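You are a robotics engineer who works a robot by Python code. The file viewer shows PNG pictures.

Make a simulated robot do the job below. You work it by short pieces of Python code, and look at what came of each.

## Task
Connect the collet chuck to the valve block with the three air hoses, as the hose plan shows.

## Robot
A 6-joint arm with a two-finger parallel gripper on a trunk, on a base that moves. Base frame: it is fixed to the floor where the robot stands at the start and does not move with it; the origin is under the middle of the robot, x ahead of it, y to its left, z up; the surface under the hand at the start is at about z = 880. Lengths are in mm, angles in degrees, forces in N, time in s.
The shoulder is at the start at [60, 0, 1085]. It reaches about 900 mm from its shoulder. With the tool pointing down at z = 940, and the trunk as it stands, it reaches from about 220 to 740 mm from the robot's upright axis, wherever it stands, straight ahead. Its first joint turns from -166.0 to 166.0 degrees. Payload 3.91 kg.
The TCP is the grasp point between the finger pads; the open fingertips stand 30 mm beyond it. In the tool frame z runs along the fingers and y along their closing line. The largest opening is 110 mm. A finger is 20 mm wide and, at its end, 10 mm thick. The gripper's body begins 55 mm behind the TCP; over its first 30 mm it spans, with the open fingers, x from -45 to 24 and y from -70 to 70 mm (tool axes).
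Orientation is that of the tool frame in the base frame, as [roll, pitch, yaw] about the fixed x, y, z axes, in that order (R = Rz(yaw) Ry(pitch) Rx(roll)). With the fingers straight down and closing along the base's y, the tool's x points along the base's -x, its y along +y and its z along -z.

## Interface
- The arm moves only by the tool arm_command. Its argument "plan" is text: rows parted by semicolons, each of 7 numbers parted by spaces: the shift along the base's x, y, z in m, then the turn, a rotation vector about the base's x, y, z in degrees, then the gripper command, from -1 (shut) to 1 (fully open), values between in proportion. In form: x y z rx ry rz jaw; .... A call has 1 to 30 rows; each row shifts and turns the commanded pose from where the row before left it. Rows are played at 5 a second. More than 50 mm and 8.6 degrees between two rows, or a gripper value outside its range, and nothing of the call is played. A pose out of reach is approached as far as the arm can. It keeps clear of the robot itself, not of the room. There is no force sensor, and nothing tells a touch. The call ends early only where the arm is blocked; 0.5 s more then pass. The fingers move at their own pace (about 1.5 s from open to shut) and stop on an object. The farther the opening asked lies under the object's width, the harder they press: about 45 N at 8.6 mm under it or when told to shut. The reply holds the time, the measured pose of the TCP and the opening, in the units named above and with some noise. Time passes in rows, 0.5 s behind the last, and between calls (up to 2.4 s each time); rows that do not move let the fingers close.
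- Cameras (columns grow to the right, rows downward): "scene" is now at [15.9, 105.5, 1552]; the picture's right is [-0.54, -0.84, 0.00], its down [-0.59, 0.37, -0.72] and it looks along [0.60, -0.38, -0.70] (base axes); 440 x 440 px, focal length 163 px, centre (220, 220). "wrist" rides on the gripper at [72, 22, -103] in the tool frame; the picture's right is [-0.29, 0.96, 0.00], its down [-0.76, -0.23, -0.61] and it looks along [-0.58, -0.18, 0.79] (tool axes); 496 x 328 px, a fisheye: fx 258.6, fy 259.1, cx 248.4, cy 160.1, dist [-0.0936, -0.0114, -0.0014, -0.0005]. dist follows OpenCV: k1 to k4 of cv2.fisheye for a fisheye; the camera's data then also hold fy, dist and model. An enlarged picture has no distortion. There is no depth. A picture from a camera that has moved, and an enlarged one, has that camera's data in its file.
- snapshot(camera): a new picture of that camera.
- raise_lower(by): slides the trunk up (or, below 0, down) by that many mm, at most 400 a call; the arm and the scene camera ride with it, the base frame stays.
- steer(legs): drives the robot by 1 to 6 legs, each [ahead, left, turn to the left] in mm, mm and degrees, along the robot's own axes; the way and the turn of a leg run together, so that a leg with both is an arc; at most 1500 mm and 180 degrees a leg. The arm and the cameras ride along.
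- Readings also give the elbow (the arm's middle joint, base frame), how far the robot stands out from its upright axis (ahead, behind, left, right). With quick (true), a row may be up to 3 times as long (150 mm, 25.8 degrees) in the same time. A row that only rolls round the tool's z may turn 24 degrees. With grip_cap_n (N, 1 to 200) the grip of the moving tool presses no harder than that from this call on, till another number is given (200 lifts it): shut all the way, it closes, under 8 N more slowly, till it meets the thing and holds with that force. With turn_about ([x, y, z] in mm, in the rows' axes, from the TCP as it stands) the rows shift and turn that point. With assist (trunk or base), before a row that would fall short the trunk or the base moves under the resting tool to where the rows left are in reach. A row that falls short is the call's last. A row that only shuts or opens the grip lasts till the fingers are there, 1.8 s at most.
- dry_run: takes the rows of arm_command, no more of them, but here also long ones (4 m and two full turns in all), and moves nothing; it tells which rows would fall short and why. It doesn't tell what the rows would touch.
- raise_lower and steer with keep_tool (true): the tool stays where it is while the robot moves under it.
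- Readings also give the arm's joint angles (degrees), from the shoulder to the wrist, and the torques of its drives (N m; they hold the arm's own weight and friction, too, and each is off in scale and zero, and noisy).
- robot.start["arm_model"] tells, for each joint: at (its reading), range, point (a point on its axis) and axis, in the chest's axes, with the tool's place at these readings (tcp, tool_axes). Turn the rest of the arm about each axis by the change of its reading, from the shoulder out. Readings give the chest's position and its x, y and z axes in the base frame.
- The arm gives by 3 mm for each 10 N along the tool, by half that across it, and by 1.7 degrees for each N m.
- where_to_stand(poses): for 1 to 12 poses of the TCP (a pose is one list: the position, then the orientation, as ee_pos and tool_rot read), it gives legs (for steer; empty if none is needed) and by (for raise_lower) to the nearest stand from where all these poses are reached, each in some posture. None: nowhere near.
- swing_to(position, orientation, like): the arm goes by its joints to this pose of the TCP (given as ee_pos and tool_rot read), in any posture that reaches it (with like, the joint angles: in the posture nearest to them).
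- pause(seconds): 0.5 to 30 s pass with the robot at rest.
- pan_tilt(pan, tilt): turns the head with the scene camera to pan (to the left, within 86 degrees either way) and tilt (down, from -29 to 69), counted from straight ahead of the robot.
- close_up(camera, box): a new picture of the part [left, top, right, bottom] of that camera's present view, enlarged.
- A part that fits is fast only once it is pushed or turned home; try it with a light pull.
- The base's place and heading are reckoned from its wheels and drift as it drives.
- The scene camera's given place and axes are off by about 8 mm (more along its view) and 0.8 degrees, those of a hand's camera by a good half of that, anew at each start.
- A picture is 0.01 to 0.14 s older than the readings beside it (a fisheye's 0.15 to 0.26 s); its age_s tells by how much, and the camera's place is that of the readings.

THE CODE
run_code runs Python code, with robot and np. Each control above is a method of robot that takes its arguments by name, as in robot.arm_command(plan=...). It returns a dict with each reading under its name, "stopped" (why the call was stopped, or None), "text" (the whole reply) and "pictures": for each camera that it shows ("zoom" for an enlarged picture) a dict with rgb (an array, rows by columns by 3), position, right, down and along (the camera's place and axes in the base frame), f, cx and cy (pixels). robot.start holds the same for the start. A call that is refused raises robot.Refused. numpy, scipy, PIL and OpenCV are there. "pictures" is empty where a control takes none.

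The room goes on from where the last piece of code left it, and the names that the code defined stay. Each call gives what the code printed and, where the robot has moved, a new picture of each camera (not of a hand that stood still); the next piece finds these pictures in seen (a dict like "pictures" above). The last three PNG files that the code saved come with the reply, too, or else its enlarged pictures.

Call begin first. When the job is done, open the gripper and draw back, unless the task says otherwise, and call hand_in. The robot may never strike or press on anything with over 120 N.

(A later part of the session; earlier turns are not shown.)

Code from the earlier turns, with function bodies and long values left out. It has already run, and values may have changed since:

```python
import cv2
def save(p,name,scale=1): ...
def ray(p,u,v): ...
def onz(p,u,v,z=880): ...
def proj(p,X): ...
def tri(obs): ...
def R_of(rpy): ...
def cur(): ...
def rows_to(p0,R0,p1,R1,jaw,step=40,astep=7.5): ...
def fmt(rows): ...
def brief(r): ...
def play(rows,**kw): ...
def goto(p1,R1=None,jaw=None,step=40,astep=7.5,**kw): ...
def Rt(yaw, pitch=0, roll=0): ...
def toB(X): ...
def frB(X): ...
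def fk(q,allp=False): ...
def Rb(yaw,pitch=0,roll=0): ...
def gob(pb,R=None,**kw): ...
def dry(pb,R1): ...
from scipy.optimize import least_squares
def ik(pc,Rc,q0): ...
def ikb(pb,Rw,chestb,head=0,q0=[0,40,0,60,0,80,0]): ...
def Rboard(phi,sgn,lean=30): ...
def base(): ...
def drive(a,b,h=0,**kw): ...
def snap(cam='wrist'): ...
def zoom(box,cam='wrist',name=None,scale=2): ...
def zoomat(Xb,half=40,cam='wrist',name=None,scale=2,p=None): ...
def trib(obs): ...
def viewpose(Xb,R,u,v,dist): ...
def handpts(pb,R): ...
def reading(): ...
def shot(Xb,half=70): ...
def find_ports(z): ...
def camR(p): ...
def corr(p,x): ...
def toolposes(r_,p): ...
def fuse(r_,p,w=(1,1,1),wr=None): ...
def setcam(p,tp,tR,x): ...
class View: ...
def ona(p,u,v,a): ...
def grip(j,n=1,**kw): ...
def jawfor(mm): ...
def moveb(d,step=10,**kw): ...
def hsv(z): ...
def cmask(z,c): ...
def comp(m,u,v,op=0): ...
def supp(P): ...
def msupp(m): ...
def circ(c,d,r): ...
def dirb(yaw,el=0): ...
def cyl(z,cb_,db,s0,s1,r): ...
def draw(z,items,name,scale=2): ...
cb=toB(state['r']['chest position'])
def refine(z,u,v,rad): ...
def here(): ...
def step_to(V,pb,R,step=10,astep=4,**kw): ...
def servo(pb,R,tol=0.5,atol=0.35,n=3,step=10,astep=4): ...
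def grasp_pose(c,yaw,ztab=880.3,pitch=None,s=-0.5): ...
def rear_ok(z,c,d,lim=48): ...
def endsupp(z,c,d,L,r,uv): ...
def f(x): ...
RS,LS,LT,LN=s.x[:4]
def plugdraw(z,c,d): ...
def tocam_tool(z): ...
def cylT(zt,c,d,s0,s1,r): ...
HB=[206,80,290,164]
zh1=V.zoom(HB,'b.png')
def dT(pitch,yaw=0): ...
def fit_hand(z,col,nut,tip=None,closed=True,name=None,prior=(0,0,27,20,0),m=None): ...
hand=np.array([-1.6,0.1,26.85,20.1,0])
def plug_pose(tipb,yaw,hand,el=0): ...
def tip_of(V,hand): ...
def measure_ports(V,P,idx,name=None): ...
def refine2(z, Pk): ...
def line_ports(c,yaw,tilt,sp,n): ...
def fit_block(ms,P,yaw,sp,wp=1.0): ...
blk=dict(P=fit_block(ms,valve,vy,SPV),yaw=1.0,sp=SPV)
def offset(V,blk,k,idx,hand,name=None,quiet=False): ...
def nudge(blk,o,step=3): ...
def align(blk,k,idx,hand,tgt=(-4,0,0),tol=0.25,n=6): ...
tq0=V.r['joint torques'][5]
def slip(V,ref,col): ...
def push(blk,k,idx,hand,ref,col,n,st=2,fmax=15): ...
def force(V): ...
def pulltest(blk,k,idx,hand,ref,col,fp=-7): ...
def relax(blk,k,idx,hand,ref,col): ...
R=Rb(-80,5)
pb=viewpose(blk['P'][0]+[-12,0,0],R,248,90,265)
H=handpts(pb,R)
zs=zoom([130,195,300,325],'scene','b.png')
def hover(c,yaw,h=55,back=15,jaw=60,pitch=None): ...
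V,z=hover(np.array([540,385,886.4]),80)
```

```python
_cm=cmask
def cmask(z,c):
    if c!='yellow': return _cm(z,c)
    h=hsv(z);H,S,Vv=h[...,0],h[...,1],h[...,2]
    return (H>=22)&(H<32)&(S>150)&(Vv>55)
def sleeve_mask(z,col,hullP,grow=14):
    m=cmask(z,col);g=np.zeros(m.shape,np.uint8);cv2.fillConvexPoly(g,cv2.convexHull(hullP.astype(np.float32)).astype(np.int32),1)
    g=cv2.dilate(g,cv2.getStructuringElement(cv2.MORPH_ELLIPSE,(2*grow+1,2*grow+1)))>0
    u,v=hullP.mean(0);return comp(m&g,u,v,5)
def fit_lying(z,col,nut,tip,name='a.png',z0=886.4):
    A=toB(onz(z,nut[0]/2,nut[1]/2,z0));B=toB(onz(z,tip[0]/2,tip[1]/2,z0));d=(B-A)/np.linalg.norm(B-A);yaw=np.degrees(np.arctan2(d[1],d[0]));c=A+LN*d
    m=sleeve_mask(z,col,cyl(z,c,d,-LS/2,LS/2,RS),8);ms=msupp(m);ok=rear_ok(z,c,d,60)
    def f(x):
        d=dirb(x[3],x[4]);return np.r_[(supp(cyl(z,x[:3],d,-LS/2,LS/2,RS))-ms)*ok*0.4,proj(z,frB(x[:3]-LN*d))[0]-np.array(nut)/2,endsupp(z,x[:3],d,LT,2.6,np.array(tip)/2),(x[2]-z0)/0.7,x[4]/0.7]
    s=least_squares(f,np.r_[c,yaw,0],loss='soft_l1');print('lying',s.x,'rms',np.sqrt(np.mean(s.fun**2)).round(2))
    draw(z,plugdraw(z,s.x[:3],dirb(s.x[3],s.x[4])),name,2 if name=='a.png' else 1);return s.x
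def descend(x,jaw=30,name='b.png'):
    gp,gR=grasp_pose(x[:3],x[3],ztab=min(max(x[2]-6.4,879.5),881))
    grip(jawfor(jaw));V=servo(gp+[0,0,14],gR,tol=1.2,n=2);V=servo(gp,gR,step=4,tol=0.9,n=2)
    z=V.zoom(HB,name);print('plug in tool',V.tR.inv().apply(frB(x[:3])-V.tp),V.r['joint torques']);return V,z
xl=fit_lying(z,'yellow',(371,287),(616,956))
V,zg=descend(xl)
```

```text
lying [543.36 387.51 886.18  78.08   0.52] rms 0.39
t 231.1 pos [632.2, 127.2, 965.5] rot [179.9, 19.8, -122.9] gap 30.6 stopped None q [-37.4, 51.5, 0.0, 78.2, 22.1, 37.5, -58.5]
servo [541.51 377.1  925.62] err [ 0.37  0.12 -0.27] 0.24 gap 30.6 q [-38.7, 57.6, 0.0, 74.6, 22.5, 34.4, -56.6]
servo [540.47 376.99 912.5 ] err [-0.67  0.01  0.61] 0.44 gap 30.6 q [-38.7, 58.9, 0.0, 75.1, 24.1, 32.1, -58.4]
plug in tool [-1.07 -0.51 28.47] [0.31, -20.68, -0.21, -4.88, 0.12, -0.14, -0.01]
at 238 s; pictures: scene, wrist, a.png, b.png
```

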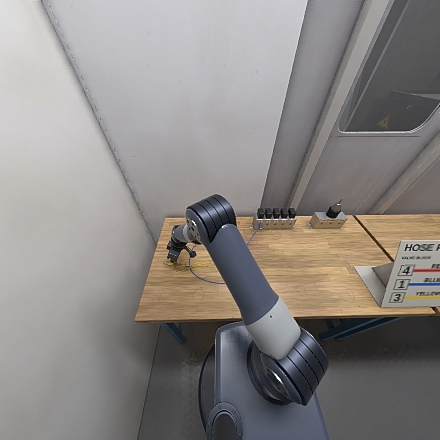

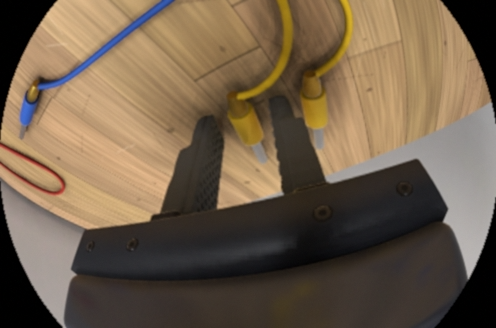

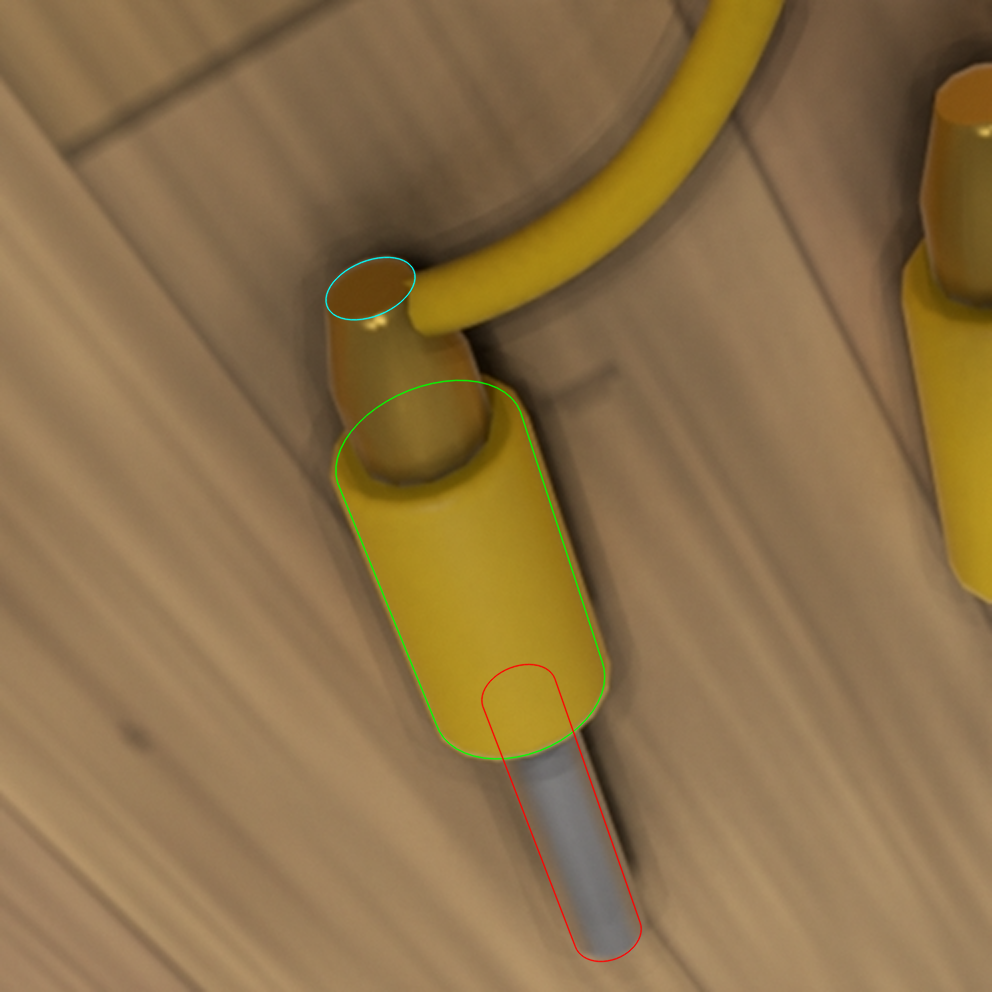

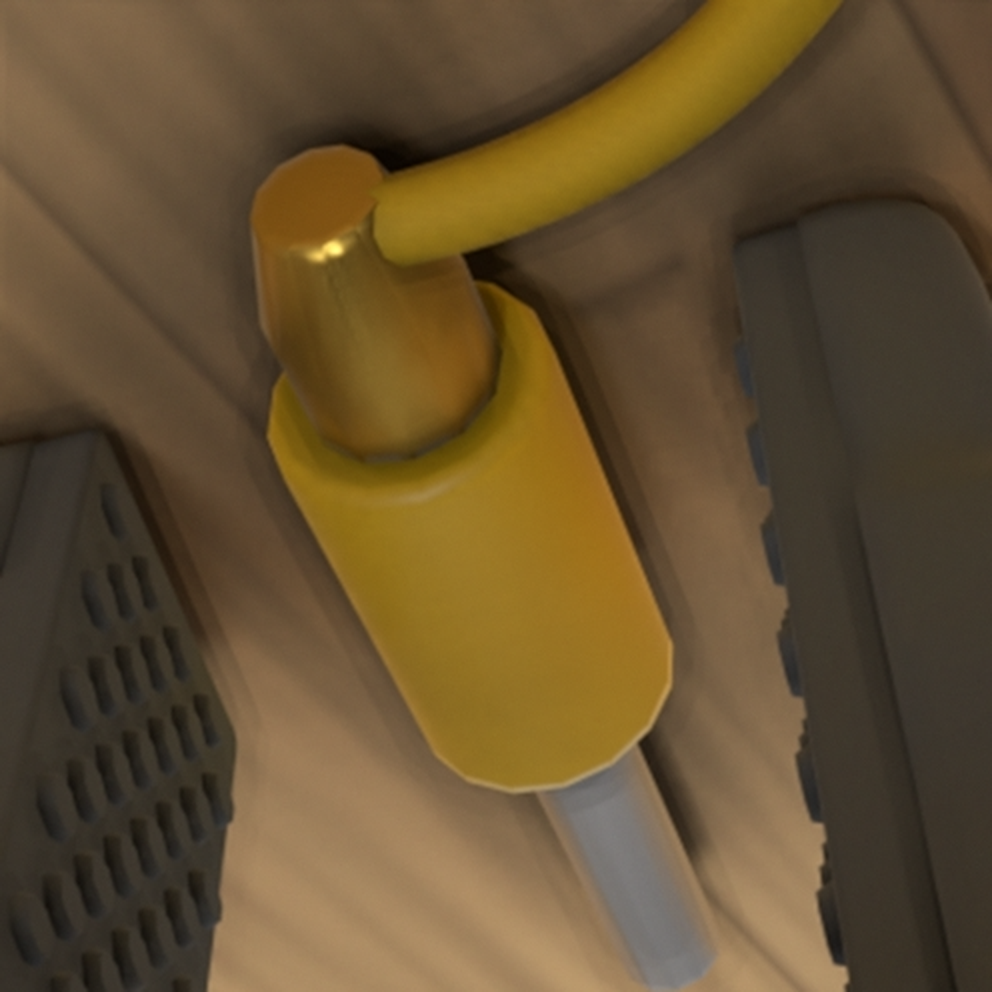

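```python
def close_lift(x,dz=-1.2):
    if dz: moveb([0,0,dz])
    r=grip(-1,2);V=View();print('at grip',V.tb,'plug below tcp',V.tb[2]-x[2],V.r['joint torques']);dzg=V.tb[2]-x[2]
    r=moveb([0,0,45],step=8);V=View();zh=V.zoom(HB,'a.png');return V,zh,dzg
V,zh,dzg=close_lift(xl)
```

```text
t 238.2 pos [644.2, 142.4, 911.7] rot [-179.7, 20.4, -124.4] gap 30.4 stopped None q [-38.7, 58.9, 0.0, 75.1, 24.2, 32.1, -58.5]
   bench [540.67 378.09 911.7 ] tq [0.09, -17.73, 0.13, -3.84, 0.07, -0.08, -0.06]
t 239.2 pos [643.3, 142.1, 911.1] rot [-179.8, 20.4, -124.5] gap 12.4 stopped None q [-38.6, 58.9, 0.0, 75.1, 24.5, 32.2, -58.7]
at grip [539.85 377.4  912.63] plug below tcp 26.447156370473976 [1.21, -18.44, 0.14, -4.47, -0.22, -0.5, -0.04]
t 241.3 pos [644.7, 140.5, 954.9] rot [-179.8, 20.3, -124.4] gap 12.4 stopped None q [-38.6, 54.0, 0.0, 75.5, 21.5, 36.4, -55.3]
   bench [541.86 376.52 954.9 ] tq [0.1, -20.37, 0.01, -5.72, 0.19, -0.16, 0.04]
at 242 s; pictures: scene, wrist, a.png
```

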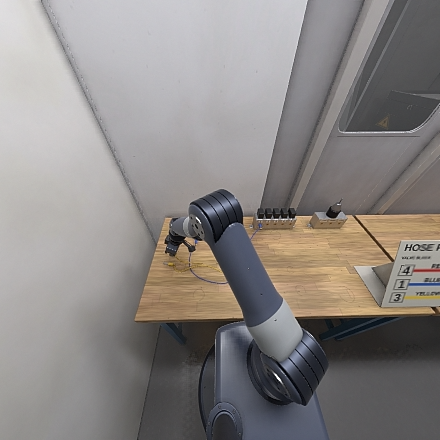

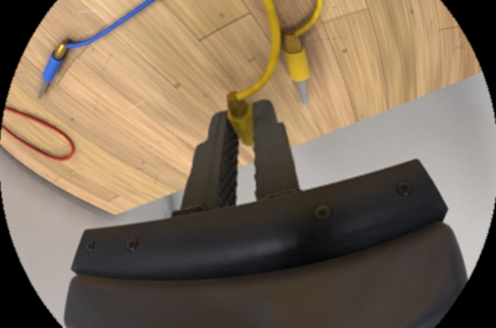

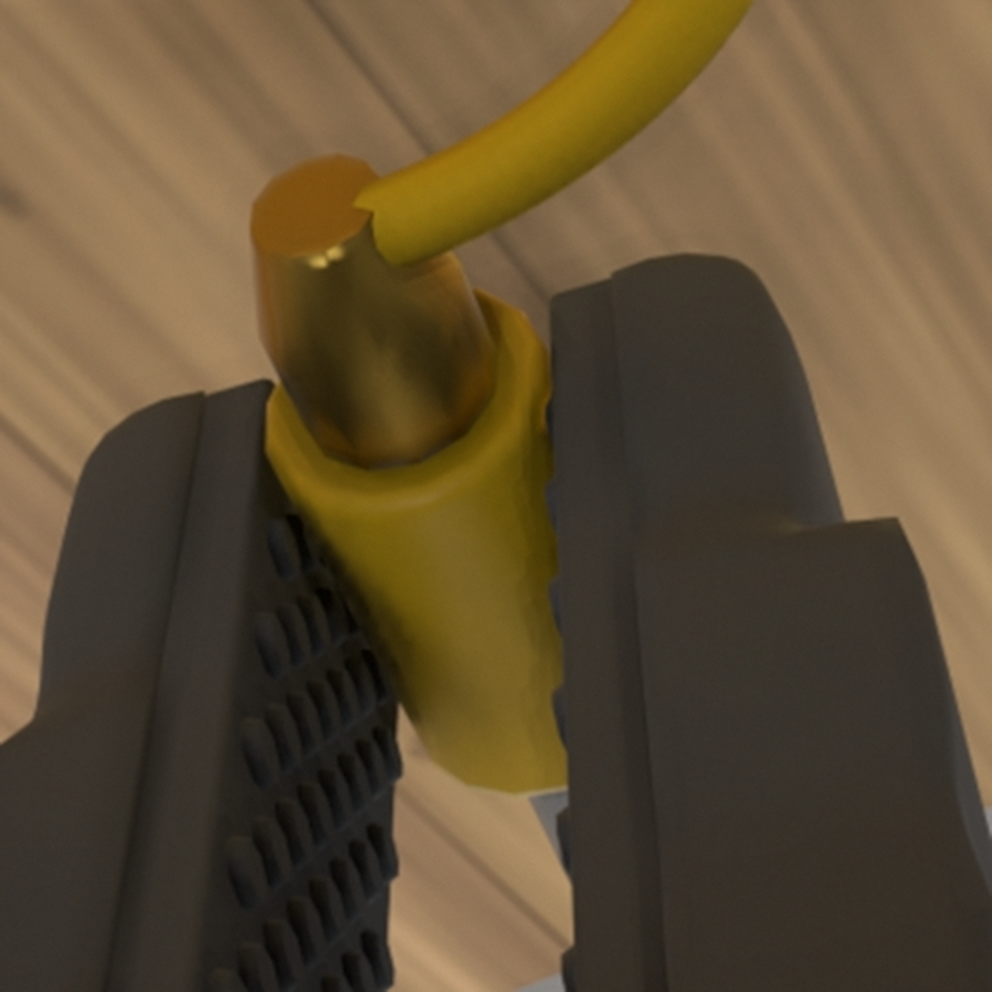

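```python
def cmask(z,c):
    if c!='yellow': return _cm(z,c)
    h=hsv(z);H,S,Vv=h[...,0],h[...,1],h[...,2]
    return (H>=20)&(H<32)&(S>150)&(Vv>55)
xh=fit_hand(zh,'yellow',(314,204),name='c.png',m=sleeve_mask(zh,'yellow',cylT(tocam_tool(zh),np.array([-1.1,0.1,26.7]),dT(20.3),-LS/2,LS/2,RS),6))
hand=np.array([-1.1,0.1,26.7,20.3,0])
gob([545,340,1060],step=20)
gob([580,100,1070],Rb(30,20),step=25,astep=5)
pp,pR=plug_pose(blk['P'][2]+[-14,16,0],blk['yaw'],hand)
gob(pp+[-35,0,50],pR,step=25,astep=5)
V=servo(pp,pR,tol=1.5,n=2)
o=offset(V,blk,2,[1,2,4],hand,'a.png');print(slip(V,zh,'yellow'))
zs=zoom([130,195,300,325],'scene','b.png')
```

```text
in hand [-0.67  0.09 25.89 21.53 -0.45] tip [-37.92  -0.22  40.59] rms 0.36 sd [0.73 0.28 1.32 0.86 0.34]
t 243.5 pos [631.9, 107.0, 1060.0] rot [-179.8, 20.3, -124.4] gap 12.4 stopped None q [-35.2, 41.1, 0.0, 77.4, 18.4, 47.6, -53.7]
   bench [ 542.85  340.67 1060.  ]
t 246.0 pos [575.3, -130.9, 1069.5] rot [-180.0, 20.0, -172.1] gap 12.4 stopped None q [-11.2, 28.7, 0.0, 96.2, 11.2, 36.5, -27.3]
   bench [ 581.6    99.22 1069.5 ]
t 249.7 pos [530.0, -396.3, 1004.7] rot [-179.6, 20.4, 158.3] gap 12.4 stopped None q [18.1, 43.2, 0.0, 85.4, 11.8, 32.2, -27.8]
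   bench [ 641.31 -163.31 1004.7 ]
servo [ 676.82 -162.45  953.67] err [ 1.1   0.37 -0.45] 0.31 gap 12.4 q [17.0, 52.9, 0.0, 78.1, 12.9, 30.3, -28.3]
tip-port (in,left,up) [-12.57  16.74  -0.77] axis yaw/el [0.23 0.02] tq [0.11, -20.48, -0.01, -5.48, 0.09, -0.29, -0.03] gap 12.4 |  [-0.04  0.14  0.34] yaw 1.04 tilt 0.09 res 0.02
[ 0.21 -0.1 ]
at 252 s; pictures: scene, wrist, c.png, a.png, b.png
```

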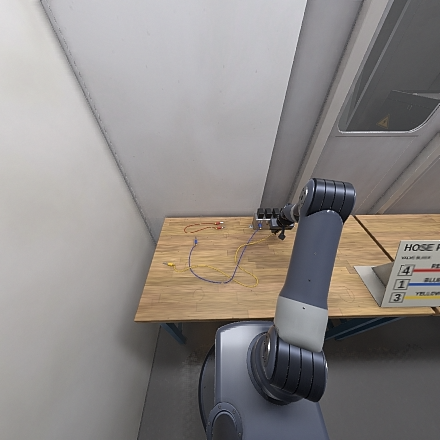

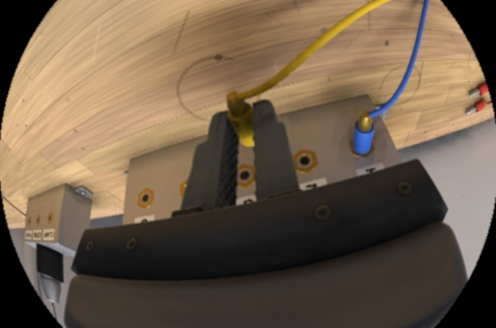

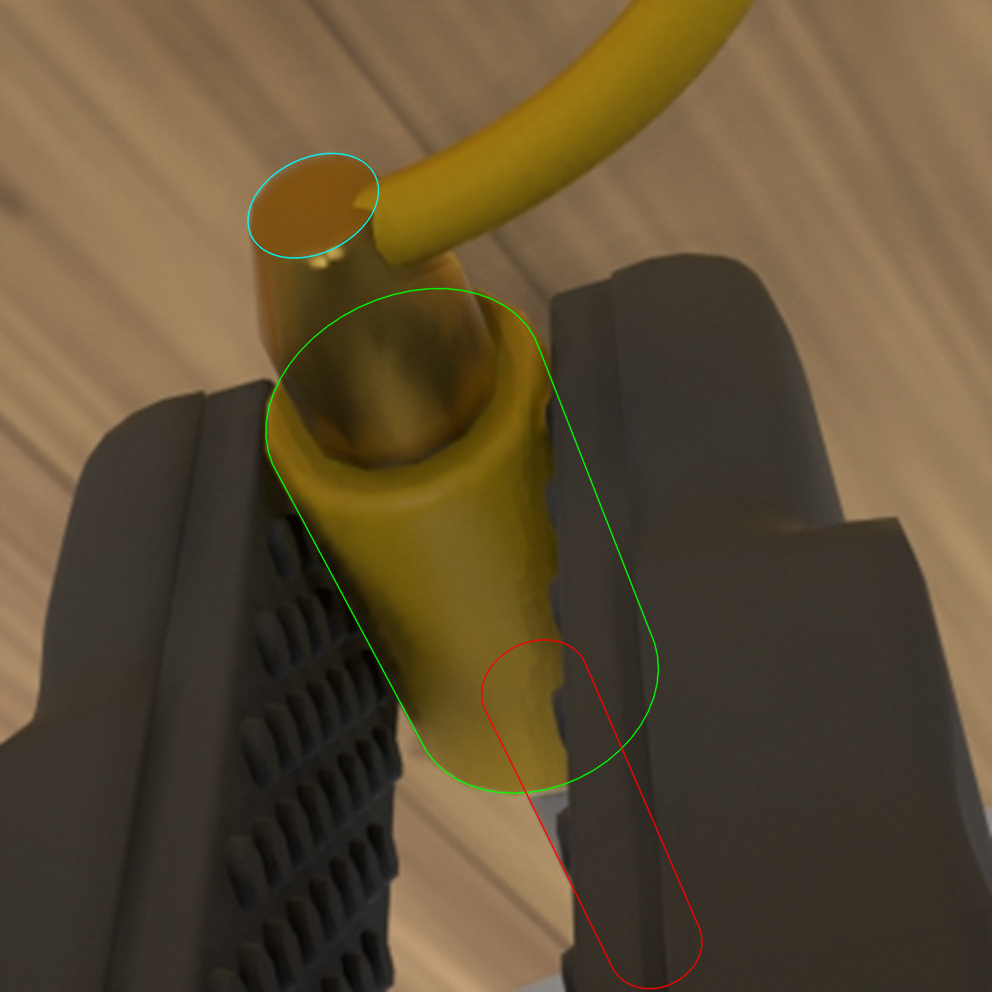

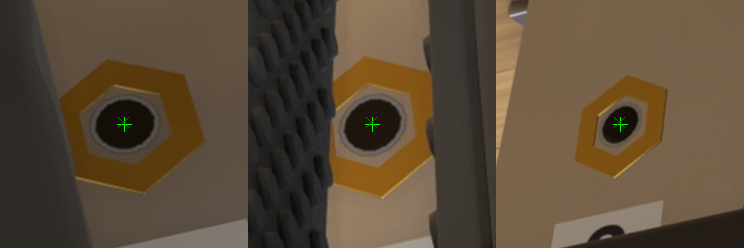

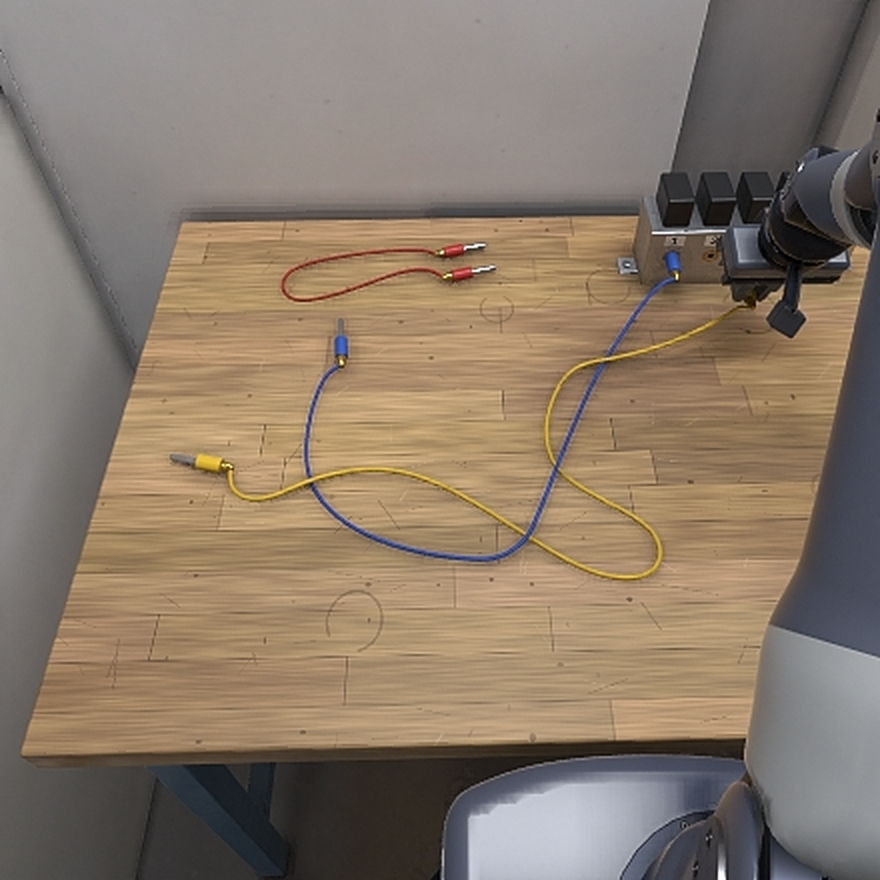

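```python
def insert(blk,k,idx,hand,ref,col,fhome=22):
    global tq0
    V=View();pp,pR=plug_pose(blk['P'][k]+[-7,0,0],blk['yaw'],hand);step_to(V,pp,pR,step=5)
    V,o=align(blk,k,idx,hand,tgt=(-4,0,0),tol=0.6,n=5);tq0=V.r['joint torques'][5]
    for i in range(12):
        c=-0.4*o[1:]*(np.abs(o[1:])>0.5) if o[0]<0 else np.zeros(2)
        nudge(blk,[2,c[0],c[1]]);V=View();o=offset(V,blk,k,idx,hand);F=force(V);print('      F~%.1f'%F)
        if o[0]>5:break
        if F>9: print('BLOCKED AT MOUTH');return V,o,False
    for i in range(30):
        st=3 if force(V)<14 else 2
        r=nudge(blk,[st,0,0]);V=View();o=offset(V,blk,k,idx,hand);F=force(V);sl=slip(V,ref,col);print('      F~%.1f'%F,'slip',sl,r['stopped'])
        if F>fhome or r['stopped'] or np.abs(sl).max()>1.2:break
    return V,o,o[0]>27.3
V,o,ok=insert(blk,2,[1,4],hand,zh,'yellow');print(ok)
V.zoom([206,90,290,174],'a.png')
```

```text
tip-port (in,left,up) [-6.9   1.06 -1.22] axis yaw/el [-0.17 -0.03] tq [-0.27, -21.03, -0.05, -5.36, 0.14, -0.44, -0.11] gap 12.4 |  [-0.28 -0.72  1.05] yaw 0.82 tilt -0.04 res 0.02
tip-port (in,left,up) [-4.75 -0.94  0.83] axis yaw/el [-0.26 -0.01] tq [0.13, -20.71, 0.03, -5.68, 0.1, -0.35, 0.0] gap 12.4 |  [ 0.27 -0.1   1.2 ] yaw 0.99 tilt 0.09 res 0.0
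tip-port (in,left,up) [-3.82 -0.95 -0.05] axis yaw/el [-0.32 -0.02] tq [0.06, -20.94, 0.04, -5.51, 0.12, -0.32, -0.02] gap 12.4 |  [-0.13  0.09  0.93] yaw 0.93 tilt 0.04 res 0.01
tip-port (in,left,up) [-4.43  0.37 -0.7 ] axis yaw/el [-0.32 -0.09] tq [0.05, -20.6, 0.35, -5.75, 0.08, -0.37, -0.03] gap 12.4 |  [-0.47 -0.1   0.39] yaw 0.92 tilt 0.03 res 0.01
tip-port (in,left,up) [-4.51  0.4   0.46] axis yaw/el [-0.3  -0.11] tq [0.05, -20.6, 0.08, -5.71, 0.11, -0.37, 0.03] gap 12.4 |  [-0.4  -0.12  0.1 ] yaw 0.99 tilt 0.09 res 0.0
tip-port (in,left,up) [-1.88  0.3  -0.14] axis yaw/el [-0.28 -0.06] tq [0.07, -20.86, 0.17, -5.57, 0.11, -0.38, 0.0] gap 12.4 |  [-0.14 -0.09  0.75] yaw 0.99 tilt 0.09 res 0.0
      F~0.0
tip-port (in,left,up) [-0.02  0.27 -0.08] axis yaw/el [-0.24 -0.06] tq [-0.09, -20.92, -0.01, -5.62, 0.1, -0.38, 0.01] gap 12.4 |  [0.2  0.13 0.87] yaw 1.0 tilt 0.09 res 0.0
      F~0.0
tip-port (in,left,up) [ 1.94  0.27 -0.03] axis yaw/el [-0.22 -0.08] tq [0.08, -20.76, 0.18, -5.84, 0.1, -0.32, -0.03] gap 12.4 |  [-0.05  0.35  0.71] yaw 1.01 tilt 0.1 res 0.0
      F~-0.2
tip-port (in,left,up) [4.03 0.28 0.06] axis yaw/el [-0.28 -0.02] tq [0.05, -21.04, 0.25, -5.79, 0.11, -0.28, 0.01] gap 12.4 |  [ 0.13 -0.35  0.63] yaw 1.01 tilt 0.1 res 0.0
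      F~-0.4
tip-port (in,left,up) [6.04 0.23 0.12] axis yaw/el [-0.27 -0.02] tq [0.04, -21.27, 0.04, -5.79, 0.1, -0.3, 0.01] gap 12.4 |  [ 0.19 -0.09  0.71] yaw 0.99 tilt 0.08 res 0.0
      F~-0.3
tip-port (in,left,up) [8.6  0.09 0.14] axis yaw/el [-0.28 -0.16] tq [-0.33, -21.57, -0.14, -6.61, 0.19, -0.61, -0.02] gap 12.4 |  [-0.16 -0.01  0.25] yaw 1.0 tilt 0.09 res 0.0
      F~1.1 slip [ 0.1 -0.1] None
tip-port (in,left,up) [10.18  0.1   0.14] axis yaw/el [-0.27 -0.26] tq [-0.67, -22.0, 0.03, -7.33, 0.35, -1.13, 0.01] gap 12.4 |  [0.23 0.16 0.69] yaw 1.0 tilt 0.09 res 0.0
      F~3.5 slip [0.42 0.  ] None
tip-port (in,left,up) [13.01  0.09  0.11] axis yaw/el [-0.26 -0.4 ] tq [-0.69, -22.4, 0.04, -7.3, 0.38, -1.06, 0.0] gap 12.4 |  [-0.11  0.08  0.15] yaw 1.0 tilt 0.09 res 0.0
      F~3.2 slip [0.42 0.  ] None
tip-port (in,left,up) [16.28  0.08  0.11] axis yaw/el [-0.21 -0.38] tq [-0.79, -22.7, 0.12, -7.91, 0.41, -1.38, -0.01] gap 12.4 |  [ 0.38 -0.55  1.09] yaw 1.04 tilt 0.13 res 0.01
      F~4.6 slip [ 0.31 -0.1 ] None
tip-port (in,left,up) [17.33  0.07  0.1 ] axis yaw/el [-0.03 -0.63] tq [-0.33, -23.4, 0.05, -9.62, 0.46, -2.3, 0.06] gap 12.4 |  [0.81 0.98 0.07] yaw 1.03 tilt 0.07 res 0.0
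      F~8.9 slip [ 0.42 -0.1 ] None
tip-port (in,left,up) [18.47  0.03  0.03] axis yaw/el [-0.11 -0.95] tq [-1.3, -23.69, -0.23, -11.0, 0.69, -3.01, 0.03] gap 12.4 |  [-0.14  0.35 -0.08] yaw 0.94 tilt 0.03 res 0.0
      F~12.1 slip [ 0.31 -0.1 ] None
tip-port (in,left,up) [22.75  0.06 -0.  ] axis yaw/el [-0.06 -0.75] tq [-0.7, -23.14, -0.02, -9.86, 0.5, -2.45, 0.06] gap 12.4 |  [0.04 0.11 0.02] yaw 0.98 tilt 0.06 res 0.0
      F~9.5 slip [ 0.42 -0.1 ] None
tip-port (in,left,up) [25.63  0.03 -0.03] axis yaw/el [-0.09 -0.59] tq [-0.64, -22.74, 0.03, -9.53, 0.46, -2.36, 0.04] gap 12.4 |  [0.26 0.27 0.02] yaw 1.0 tilt 0.07 res 0.0
      F~9.1 slip [ 0.42 -0.1 ] None
tip-port (in,left,up) [28.58  0.03 -0.07] axis yaw/el [-0.11 -0.75] tq [-0.56, -24.07, -0.04, -10.68, 0.52, -2.8, 0.06] gap 12.4 |  [ 0.8   0.37 -0.01] yaw 1.02 tilt 0.06 res 0.0
      F~11.1 slip [ 0.21 -0.1 ] None
tip-port (in,left,up) [28.62  0.02 -0.13] axis yaw/el [-0.1  -0.97] tq [-2.08, -24.98, 0.07, -13.07, 0.95, -3.99, 0.04] gap 12.4 |  [0.04 0.19 1.25] yaw 0.98 tilt 0.09 res 0.0
      F~16.6 slip [ 0.21 -0.1 ] None
tip-port (in,left,up) [28.51 -0.01 -0.15] axis yaw/el [-0.1  -1.12] tq [-3.83, -25.18, 0.17, -13.77, 1.24, -4.32, 0.12] gap 12.4 |  [-0.13  0.62  0.79] yaw 1.0 tilt 0.1 res 0.0
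      F~18.1 slip [0.21 0.  ] None
tip-port (in,left,up) [28.65  0.03 -0.21] axis yaw/el [-0.18 -1.25] tq [-4.61, -25.87, 0.24, -15.42, 1.55, -5.12, 0.08] gap 12.4 |  [0.18 0.87 0.68] yaw 1.02 tilt 0.09 res 0.0
      F~21.8 slip [0.21 0.  ] None
tip-port (in,left,up) [28.62  0.   -0.46] axis yaw/el [-0.1  -1.55] tq [-5.23, -25.36, 0.04, -16.23, 1.72, -5.99, 0.03] gap 12.4 |  [0.33 0.96 0.37] yaw 1.04 tilt 0.09 res 0.0
      F~25.8 slip [ 0.21 -0.1 ] None
True
at 278 s; pictures: scene, wrist, a.png
```

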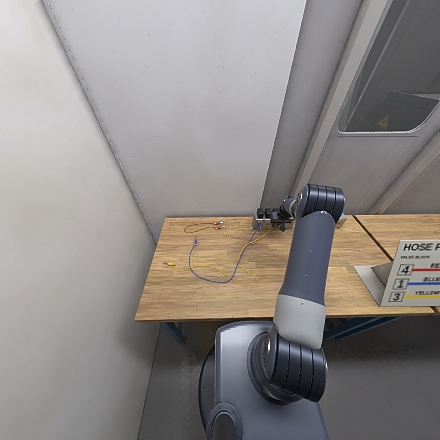

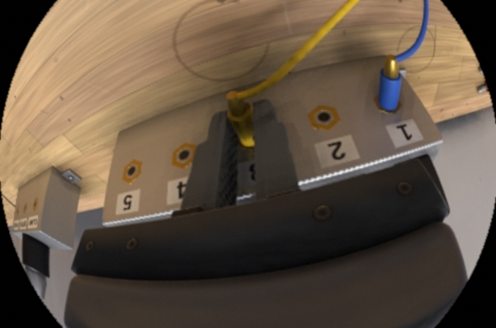

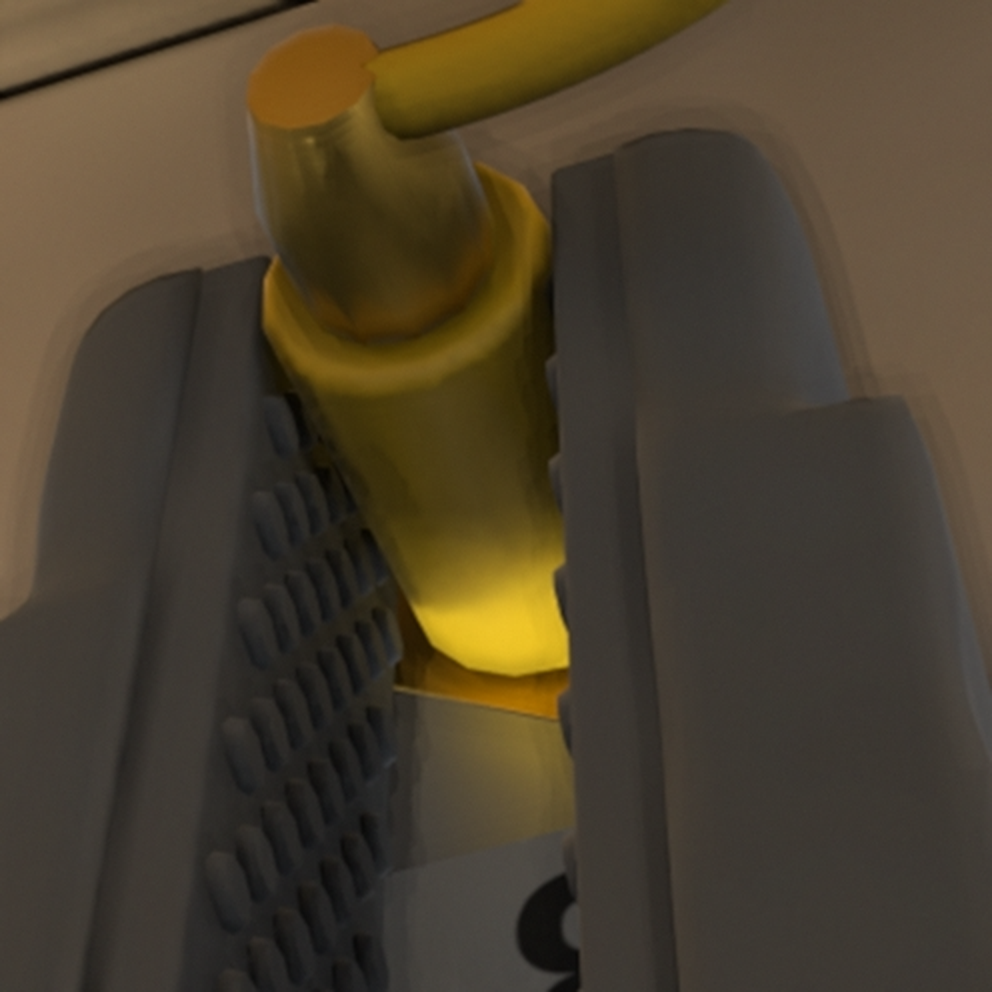

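```python
def finish(blk,k,idx,hand,ref,col):
    V,o=relax(blk,k,idx,hand,ref,col)
    for i in range(4):
        nudge(blk,[-1.2,0,0]);V=View();F=force(V)
        if F<-3:break
    o=offset(V,blk,k,idx,hand);print('   light pull F~%.1f depth %.2f'%(F,o[0]))
    for i in range(10):
        nudge(blk,[2.5,0,0]);V=View();F=force(V)
        if F>13:break
    o=offset(V,blk,k,idx,hand);print('   reseat F~%.1f depth %.2f'%(F,o[0]))
    V,o=relax(blk,k,idx,hand,ref,col)
    grip(jawfor(30));V=View();V.zoom([206,90,290,174],'c.png',1)
    moveb([-12,0,45],step=10)
finish(blk,2,[1,4],hand,zh,'yellow')
gob([660,-100,1060],step=30)
gob([700,140,1060],Rb(-60,15))
V,z=hover(np.array([750,150,886.4]),-77)
```

```text
tip-port (in,left,up) [28.66 -0.   -0.14] axis yaw/el [-0.08 -0.23] tq [1.76, -22.77, 0.05, -6.69, -0.08, -0.84, 0.03] gap 12.4 |  [-0.22 -0.81  0.37] yaw 0.98 tilt 0.09 res 0.0
      F~2.2
tip-port (in,left,up) [28.64 -0.01 -0.08] axis yaw/el [-0.08  0.31] tq [3.06, -22.13, 0.0, -3.95, -0.49, 0.57, 0.07] gap 12.4 |  [0.78 0.62 0.55] yaw 1.06 tilt 0.1 res 0.0
   light pull F~-4.3 depth 28.64
tip-port (in,left,up) [28.74 -0.03 -0.33] axis yaw/el [-0.19 -0.94] tq [-2.72, -24.61, 0.29, -12.81, 0.99, -3.89, 0.12] gap 12.4 |  [0.45 0.23 0.73] yaw 0.98 tilt 0.07 res 0.0
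   reseat F~16.1 depth 28.74
tip-port (in,left,up) [28.67  0.01 -0.13] axis yaw/el [-0.05 -0.23] tq [1.56, -22.53, 0.05, -6.87, -0.11, -0.87, 0.07] gap 12.4 |  [-0.08  0.18  0.64] yaw 1.02 tilt 0.11 res 0.0
      F~2.3
t 291.9 pos [596.1, -440.6, 955.8] rot [-179.9, 20.0, 158.5] gap 30.4 stopped None q [17.2, 58.0, 0.0, 66.8, 10.1, 36.5, -25.3]
t 293.8 pos [582.9, -435.7, 1000.1] rot [-179.9, 20.0, 158.5] gap 30.4 stopped None q [17.6, 51.9, 0.0, 69.5, 9.6, 39.9, -25.0]
   bench [ 705.26 -179.47 1000.1 ] tq [0.33, -20.38, 0.11, -6.64, 0.06, -0.25, 0.02]
t 295.2 pos [572.8, -344.5, 1061.8] rot [179.7, 20.1, 158.3] gap 30.4 stopped None q [10.3, 38.3, 0.0, 82.2, 6.3, 39.9, -15.3]
   bench [ 661.03  -99.08 1061.8 ]
t 298.1 pos [699.9, -139.9, 1056.3] rot [-179.4, 15.1, 97.8] gap 30.4 stopped None q [-20.0, 53.8, 0.0, 53.6, -15.8, 71.0, 84.7]
   bench [ 700.16  138.59 1056.3 ]
t 299.2 pos [754.9, -120.5, 967.5] rot [179.8, 20.1, 80.3] gap 59.7 stopped None q [-23.4, 74.1, 0.0, 30.5, -20.2, 79.7, 105.1]
   bench [743.55 177.56 967.5 ]
at 300 s; pictures: scene, wrist, c.png, a.png
```

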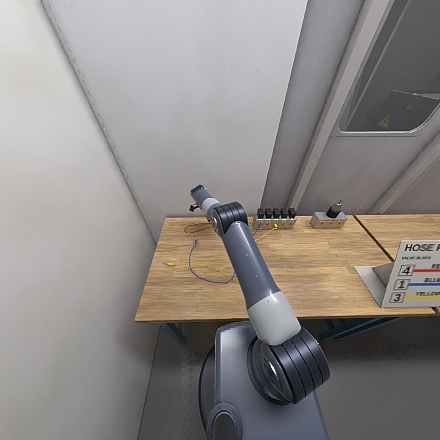

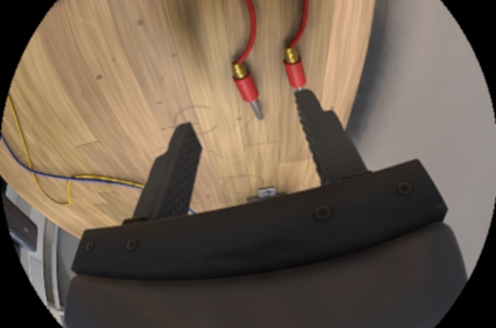

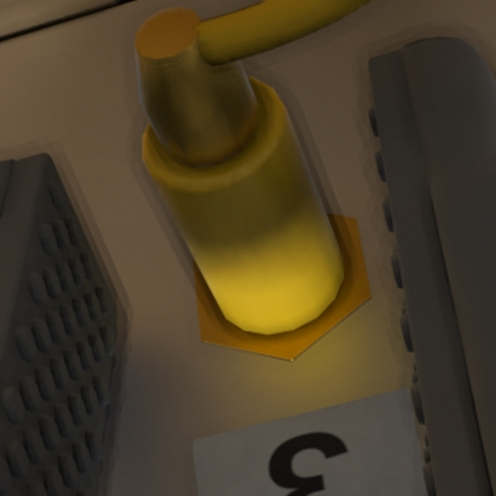

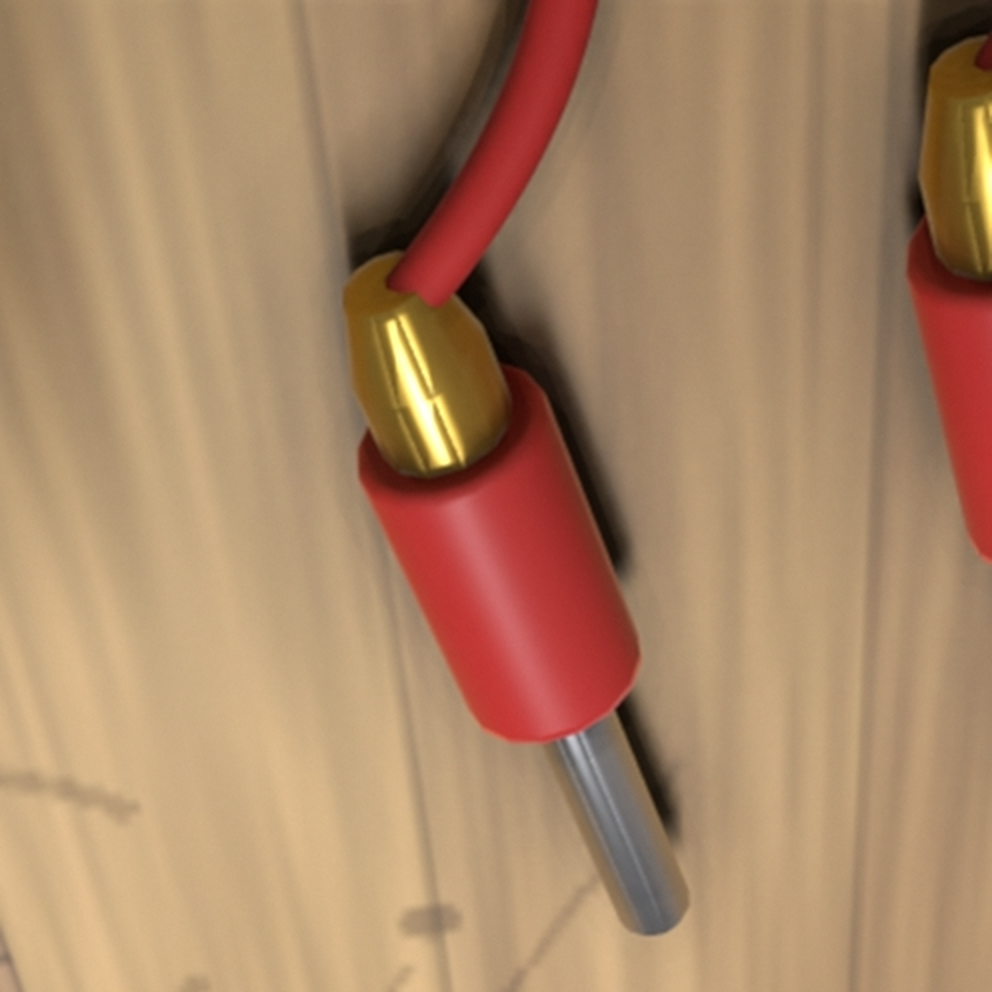

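```python
xl=fit_lying(z,'red',(387,283),(662,933))
gp,gR=grasp_pose(xl[:3],xl[3]);print(ikb(gp,gR,cb,q0=V.r['joint angles']))
V,zg=descend(xl)
```

```text
lying [750.17 147.82 886.51 -75.42   0.16] rms 0.23
(array([-21.64,  78.07,   0.  ,  32.21, -20.76,  73.39, 103.7 ]), np.float64(5.9274602616817564e-12))
t 300.4 pos [754.9, -120.6, 967.6] rot [179.8, 20.1, 80.4] gap 30.5 stopped None q [-23.4, 74.0, 0.0, 30.6, -20.2, 79.6, 104.9]
servo [747.82 158.51 926.  ] err [ 0.35  0.27 -0.22] 0.13 gap 30.5 q [-21.7, 76.7, 0.0, 32.5, -20.6, 74.3, 103.2]
servo [747.2  158.06 911.47] err [-0.27 -0.18 -0.75] 0.15 gap 30.5 q [-21.7, 78.1, 0.0, 32.3, -20.7, 73.2, 103.6]
plug in tool [-1.5   0.28 27.1 ] [0.18, -25.17, 0.03, -6.53, -0.37, 0.09, -0.03]
at 306 s; pictures: scene, wrist, a.png, b.png
```

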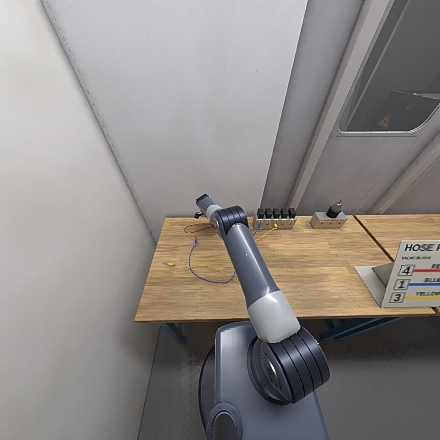

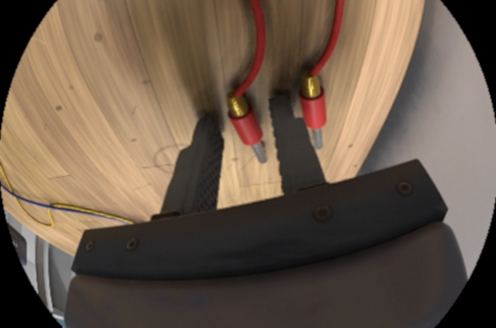

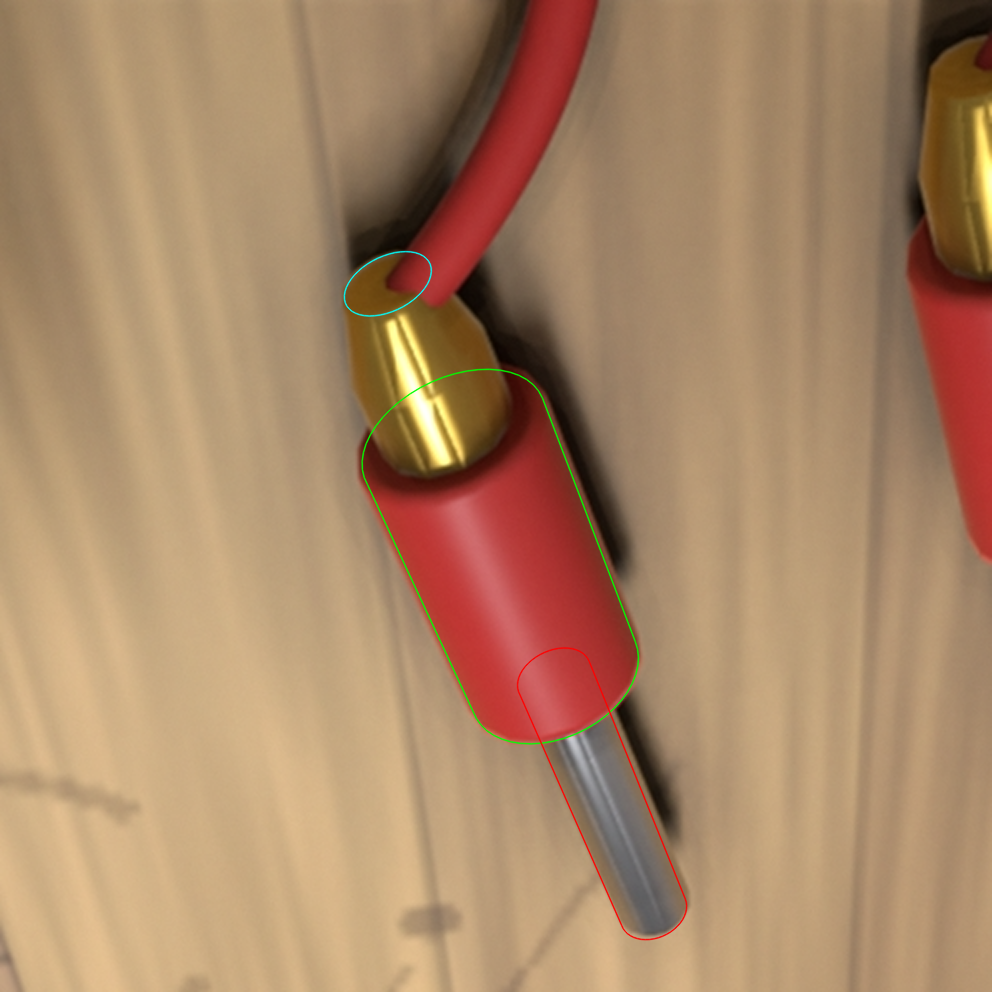

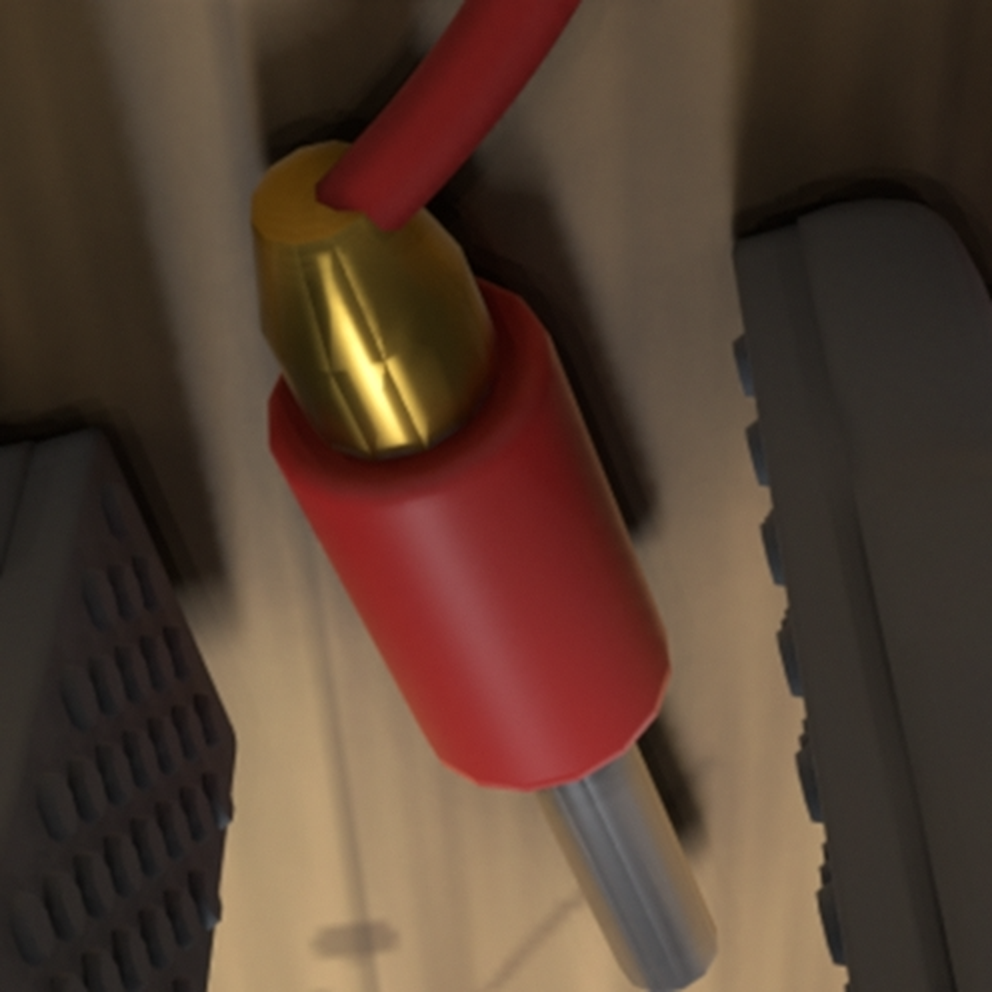

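```python
V,zh,dzg=close_lift(xl,dz=-0.5)
```

```text
t 306.2 pos [752.0, -139.5, 911.2] rot [179.9, 19.9, 82.2] gap 30.5 stopped None q [-21.7, 78.1, 0.0, 32.3, -20.7, 73.2, 103.6]
   bench [748.14 158.9  911.2 ] tq [0.0, -25.42, 0.1, -6.65, -0.38, 0.1, -0.01]
t 307.2 pos [752.1, -139.6, 911.2] rot [-179.9, 20.0, 81.7] gap 12.7 stopped None q [-21.7, 78.3, 0.0, 31.9, -20.7, 73.6, 104.0]
at grip [747.01 158.15 911.53] plug below tcp 25.019027365679108 [-0.23, -25.22, 0.13, -6.58, -0.36, 0.14, 0.01]
t 309.3 pos [752.8, -139.8, 957.7] rot [-179.9, 20.0, 81.7] gap 12.7 stopped None q [-21.7, 74.1, 0.0, 32.3, -20.3, 77.1, 102.6]
   bench [749.   158.93 957.7 ] tq [0.32, -24.84, 0.11, -6.95, -0.42, 0.19, 0.0]
at 310 s; pictures: scene, wrist, a.png
```

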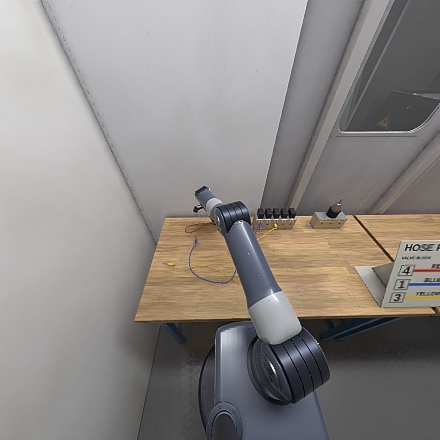

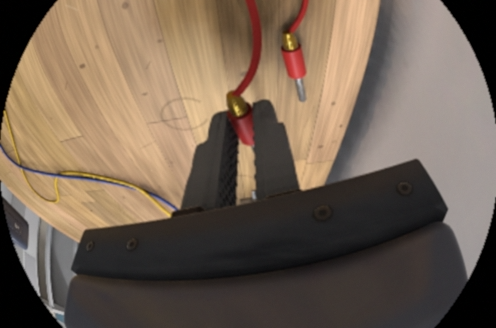

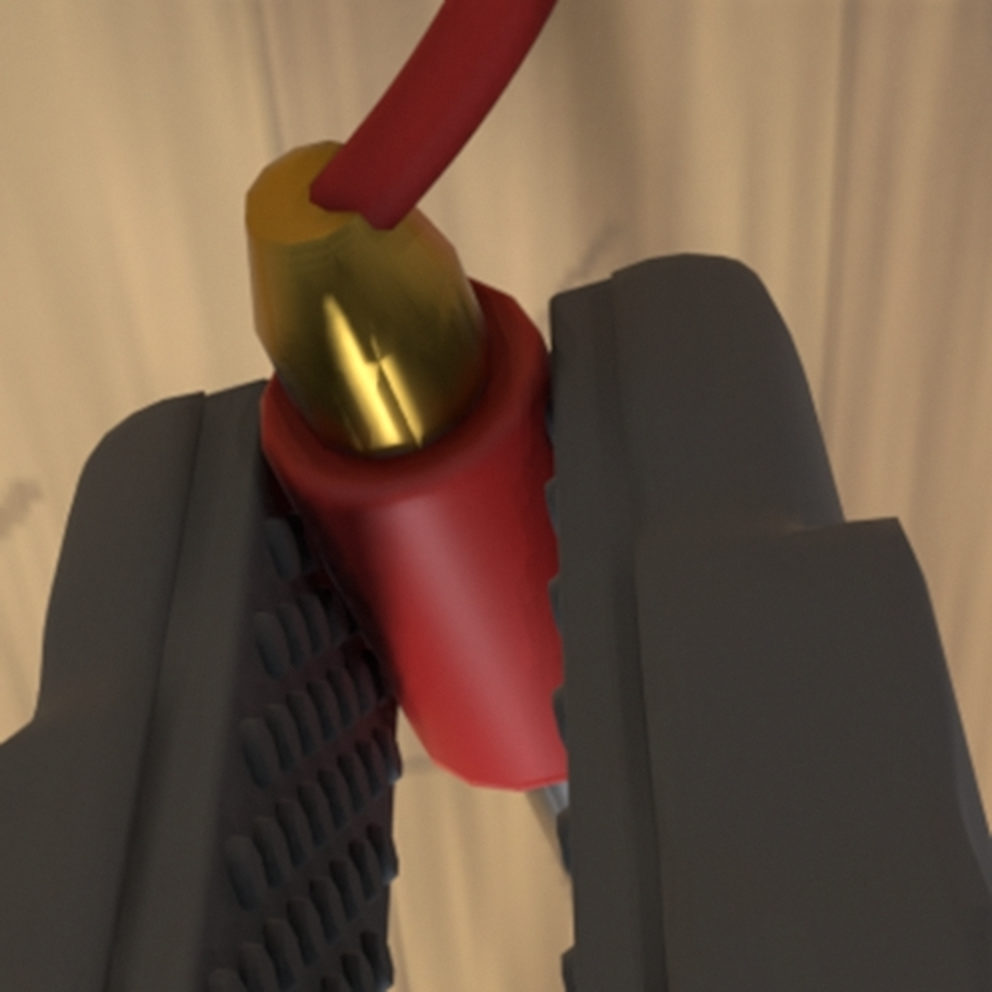

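```python
hand=np.array([-0.7,0.1,26.8,20.0,0])
gob([720,140,1010],step=15)
gob([600,20,1020],Rb(-40,20),step=20,astep=5)
gob([550,-270,1010],Rb(0,20),step=20,astep=5)
pp,pR=plug_pose(blk['P'][3]+[-14,0,0],blk['yaw'],hand)
gob(pp+[-30,0,15],pR,step=20,astep=5)
V=servo(pp,pR,tol=1.5,n=2)
V.zoom([120,60,400,260],'a.png');print(slip(V,zh,'red'))
zs=zoom([130,195,300,325],'scene','b.png')
```

```text
t 311.3 pos [719.2, -145.7, 1009.9] rot [-179.9, 20.0, 81.7] gap 12.7 stopped None q [-21.1, 63.5, 0.0, 44.5, -20.5, 75.5, 102.6]
   bench [ 720.21  140.62 1009.9 ]
t 313.6 pos [559.0, -211.6, 1018.6] rot [179.6, 20.0, 117.2] gap 12.7 stopped None q [-10.5, 37.0, 0.0, 93.8, -24.7, 38.5, 68.8]
   bench [ 597.42   18.43 1018.6 ]
t 317.8 pos [406.4, -459.5, 1010.1] rot [-179.9, 20.0, 158.0] gap 12.7 stopped None q [35.0, 39.3, 0.0, 91.7, 20.4, 34.1, -51.0]
   bench [ 551.31 -269.   1010.1 ]
t 319.5 pos [511.7, -457.6, 969.1] rot [-179.8, 20.1, 158.5] gap 12.7 stopped None q [24.8, 50.6, 0.0, 79.2, 15.8, 32.8, -37.8]
   bench [ 647.87 -226.95  969.1 ]
servo [ 676.6  -224.01  954.74] err [-0.37 -0.3   0.27] 0.15 gap 12.7 q [23.1, 55.1, 0.0, 72.9, 14.2, 34.3, -34.6]
[0. 0.]
at 322 s; pictures: scene, wrist, a.png, b.png
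```

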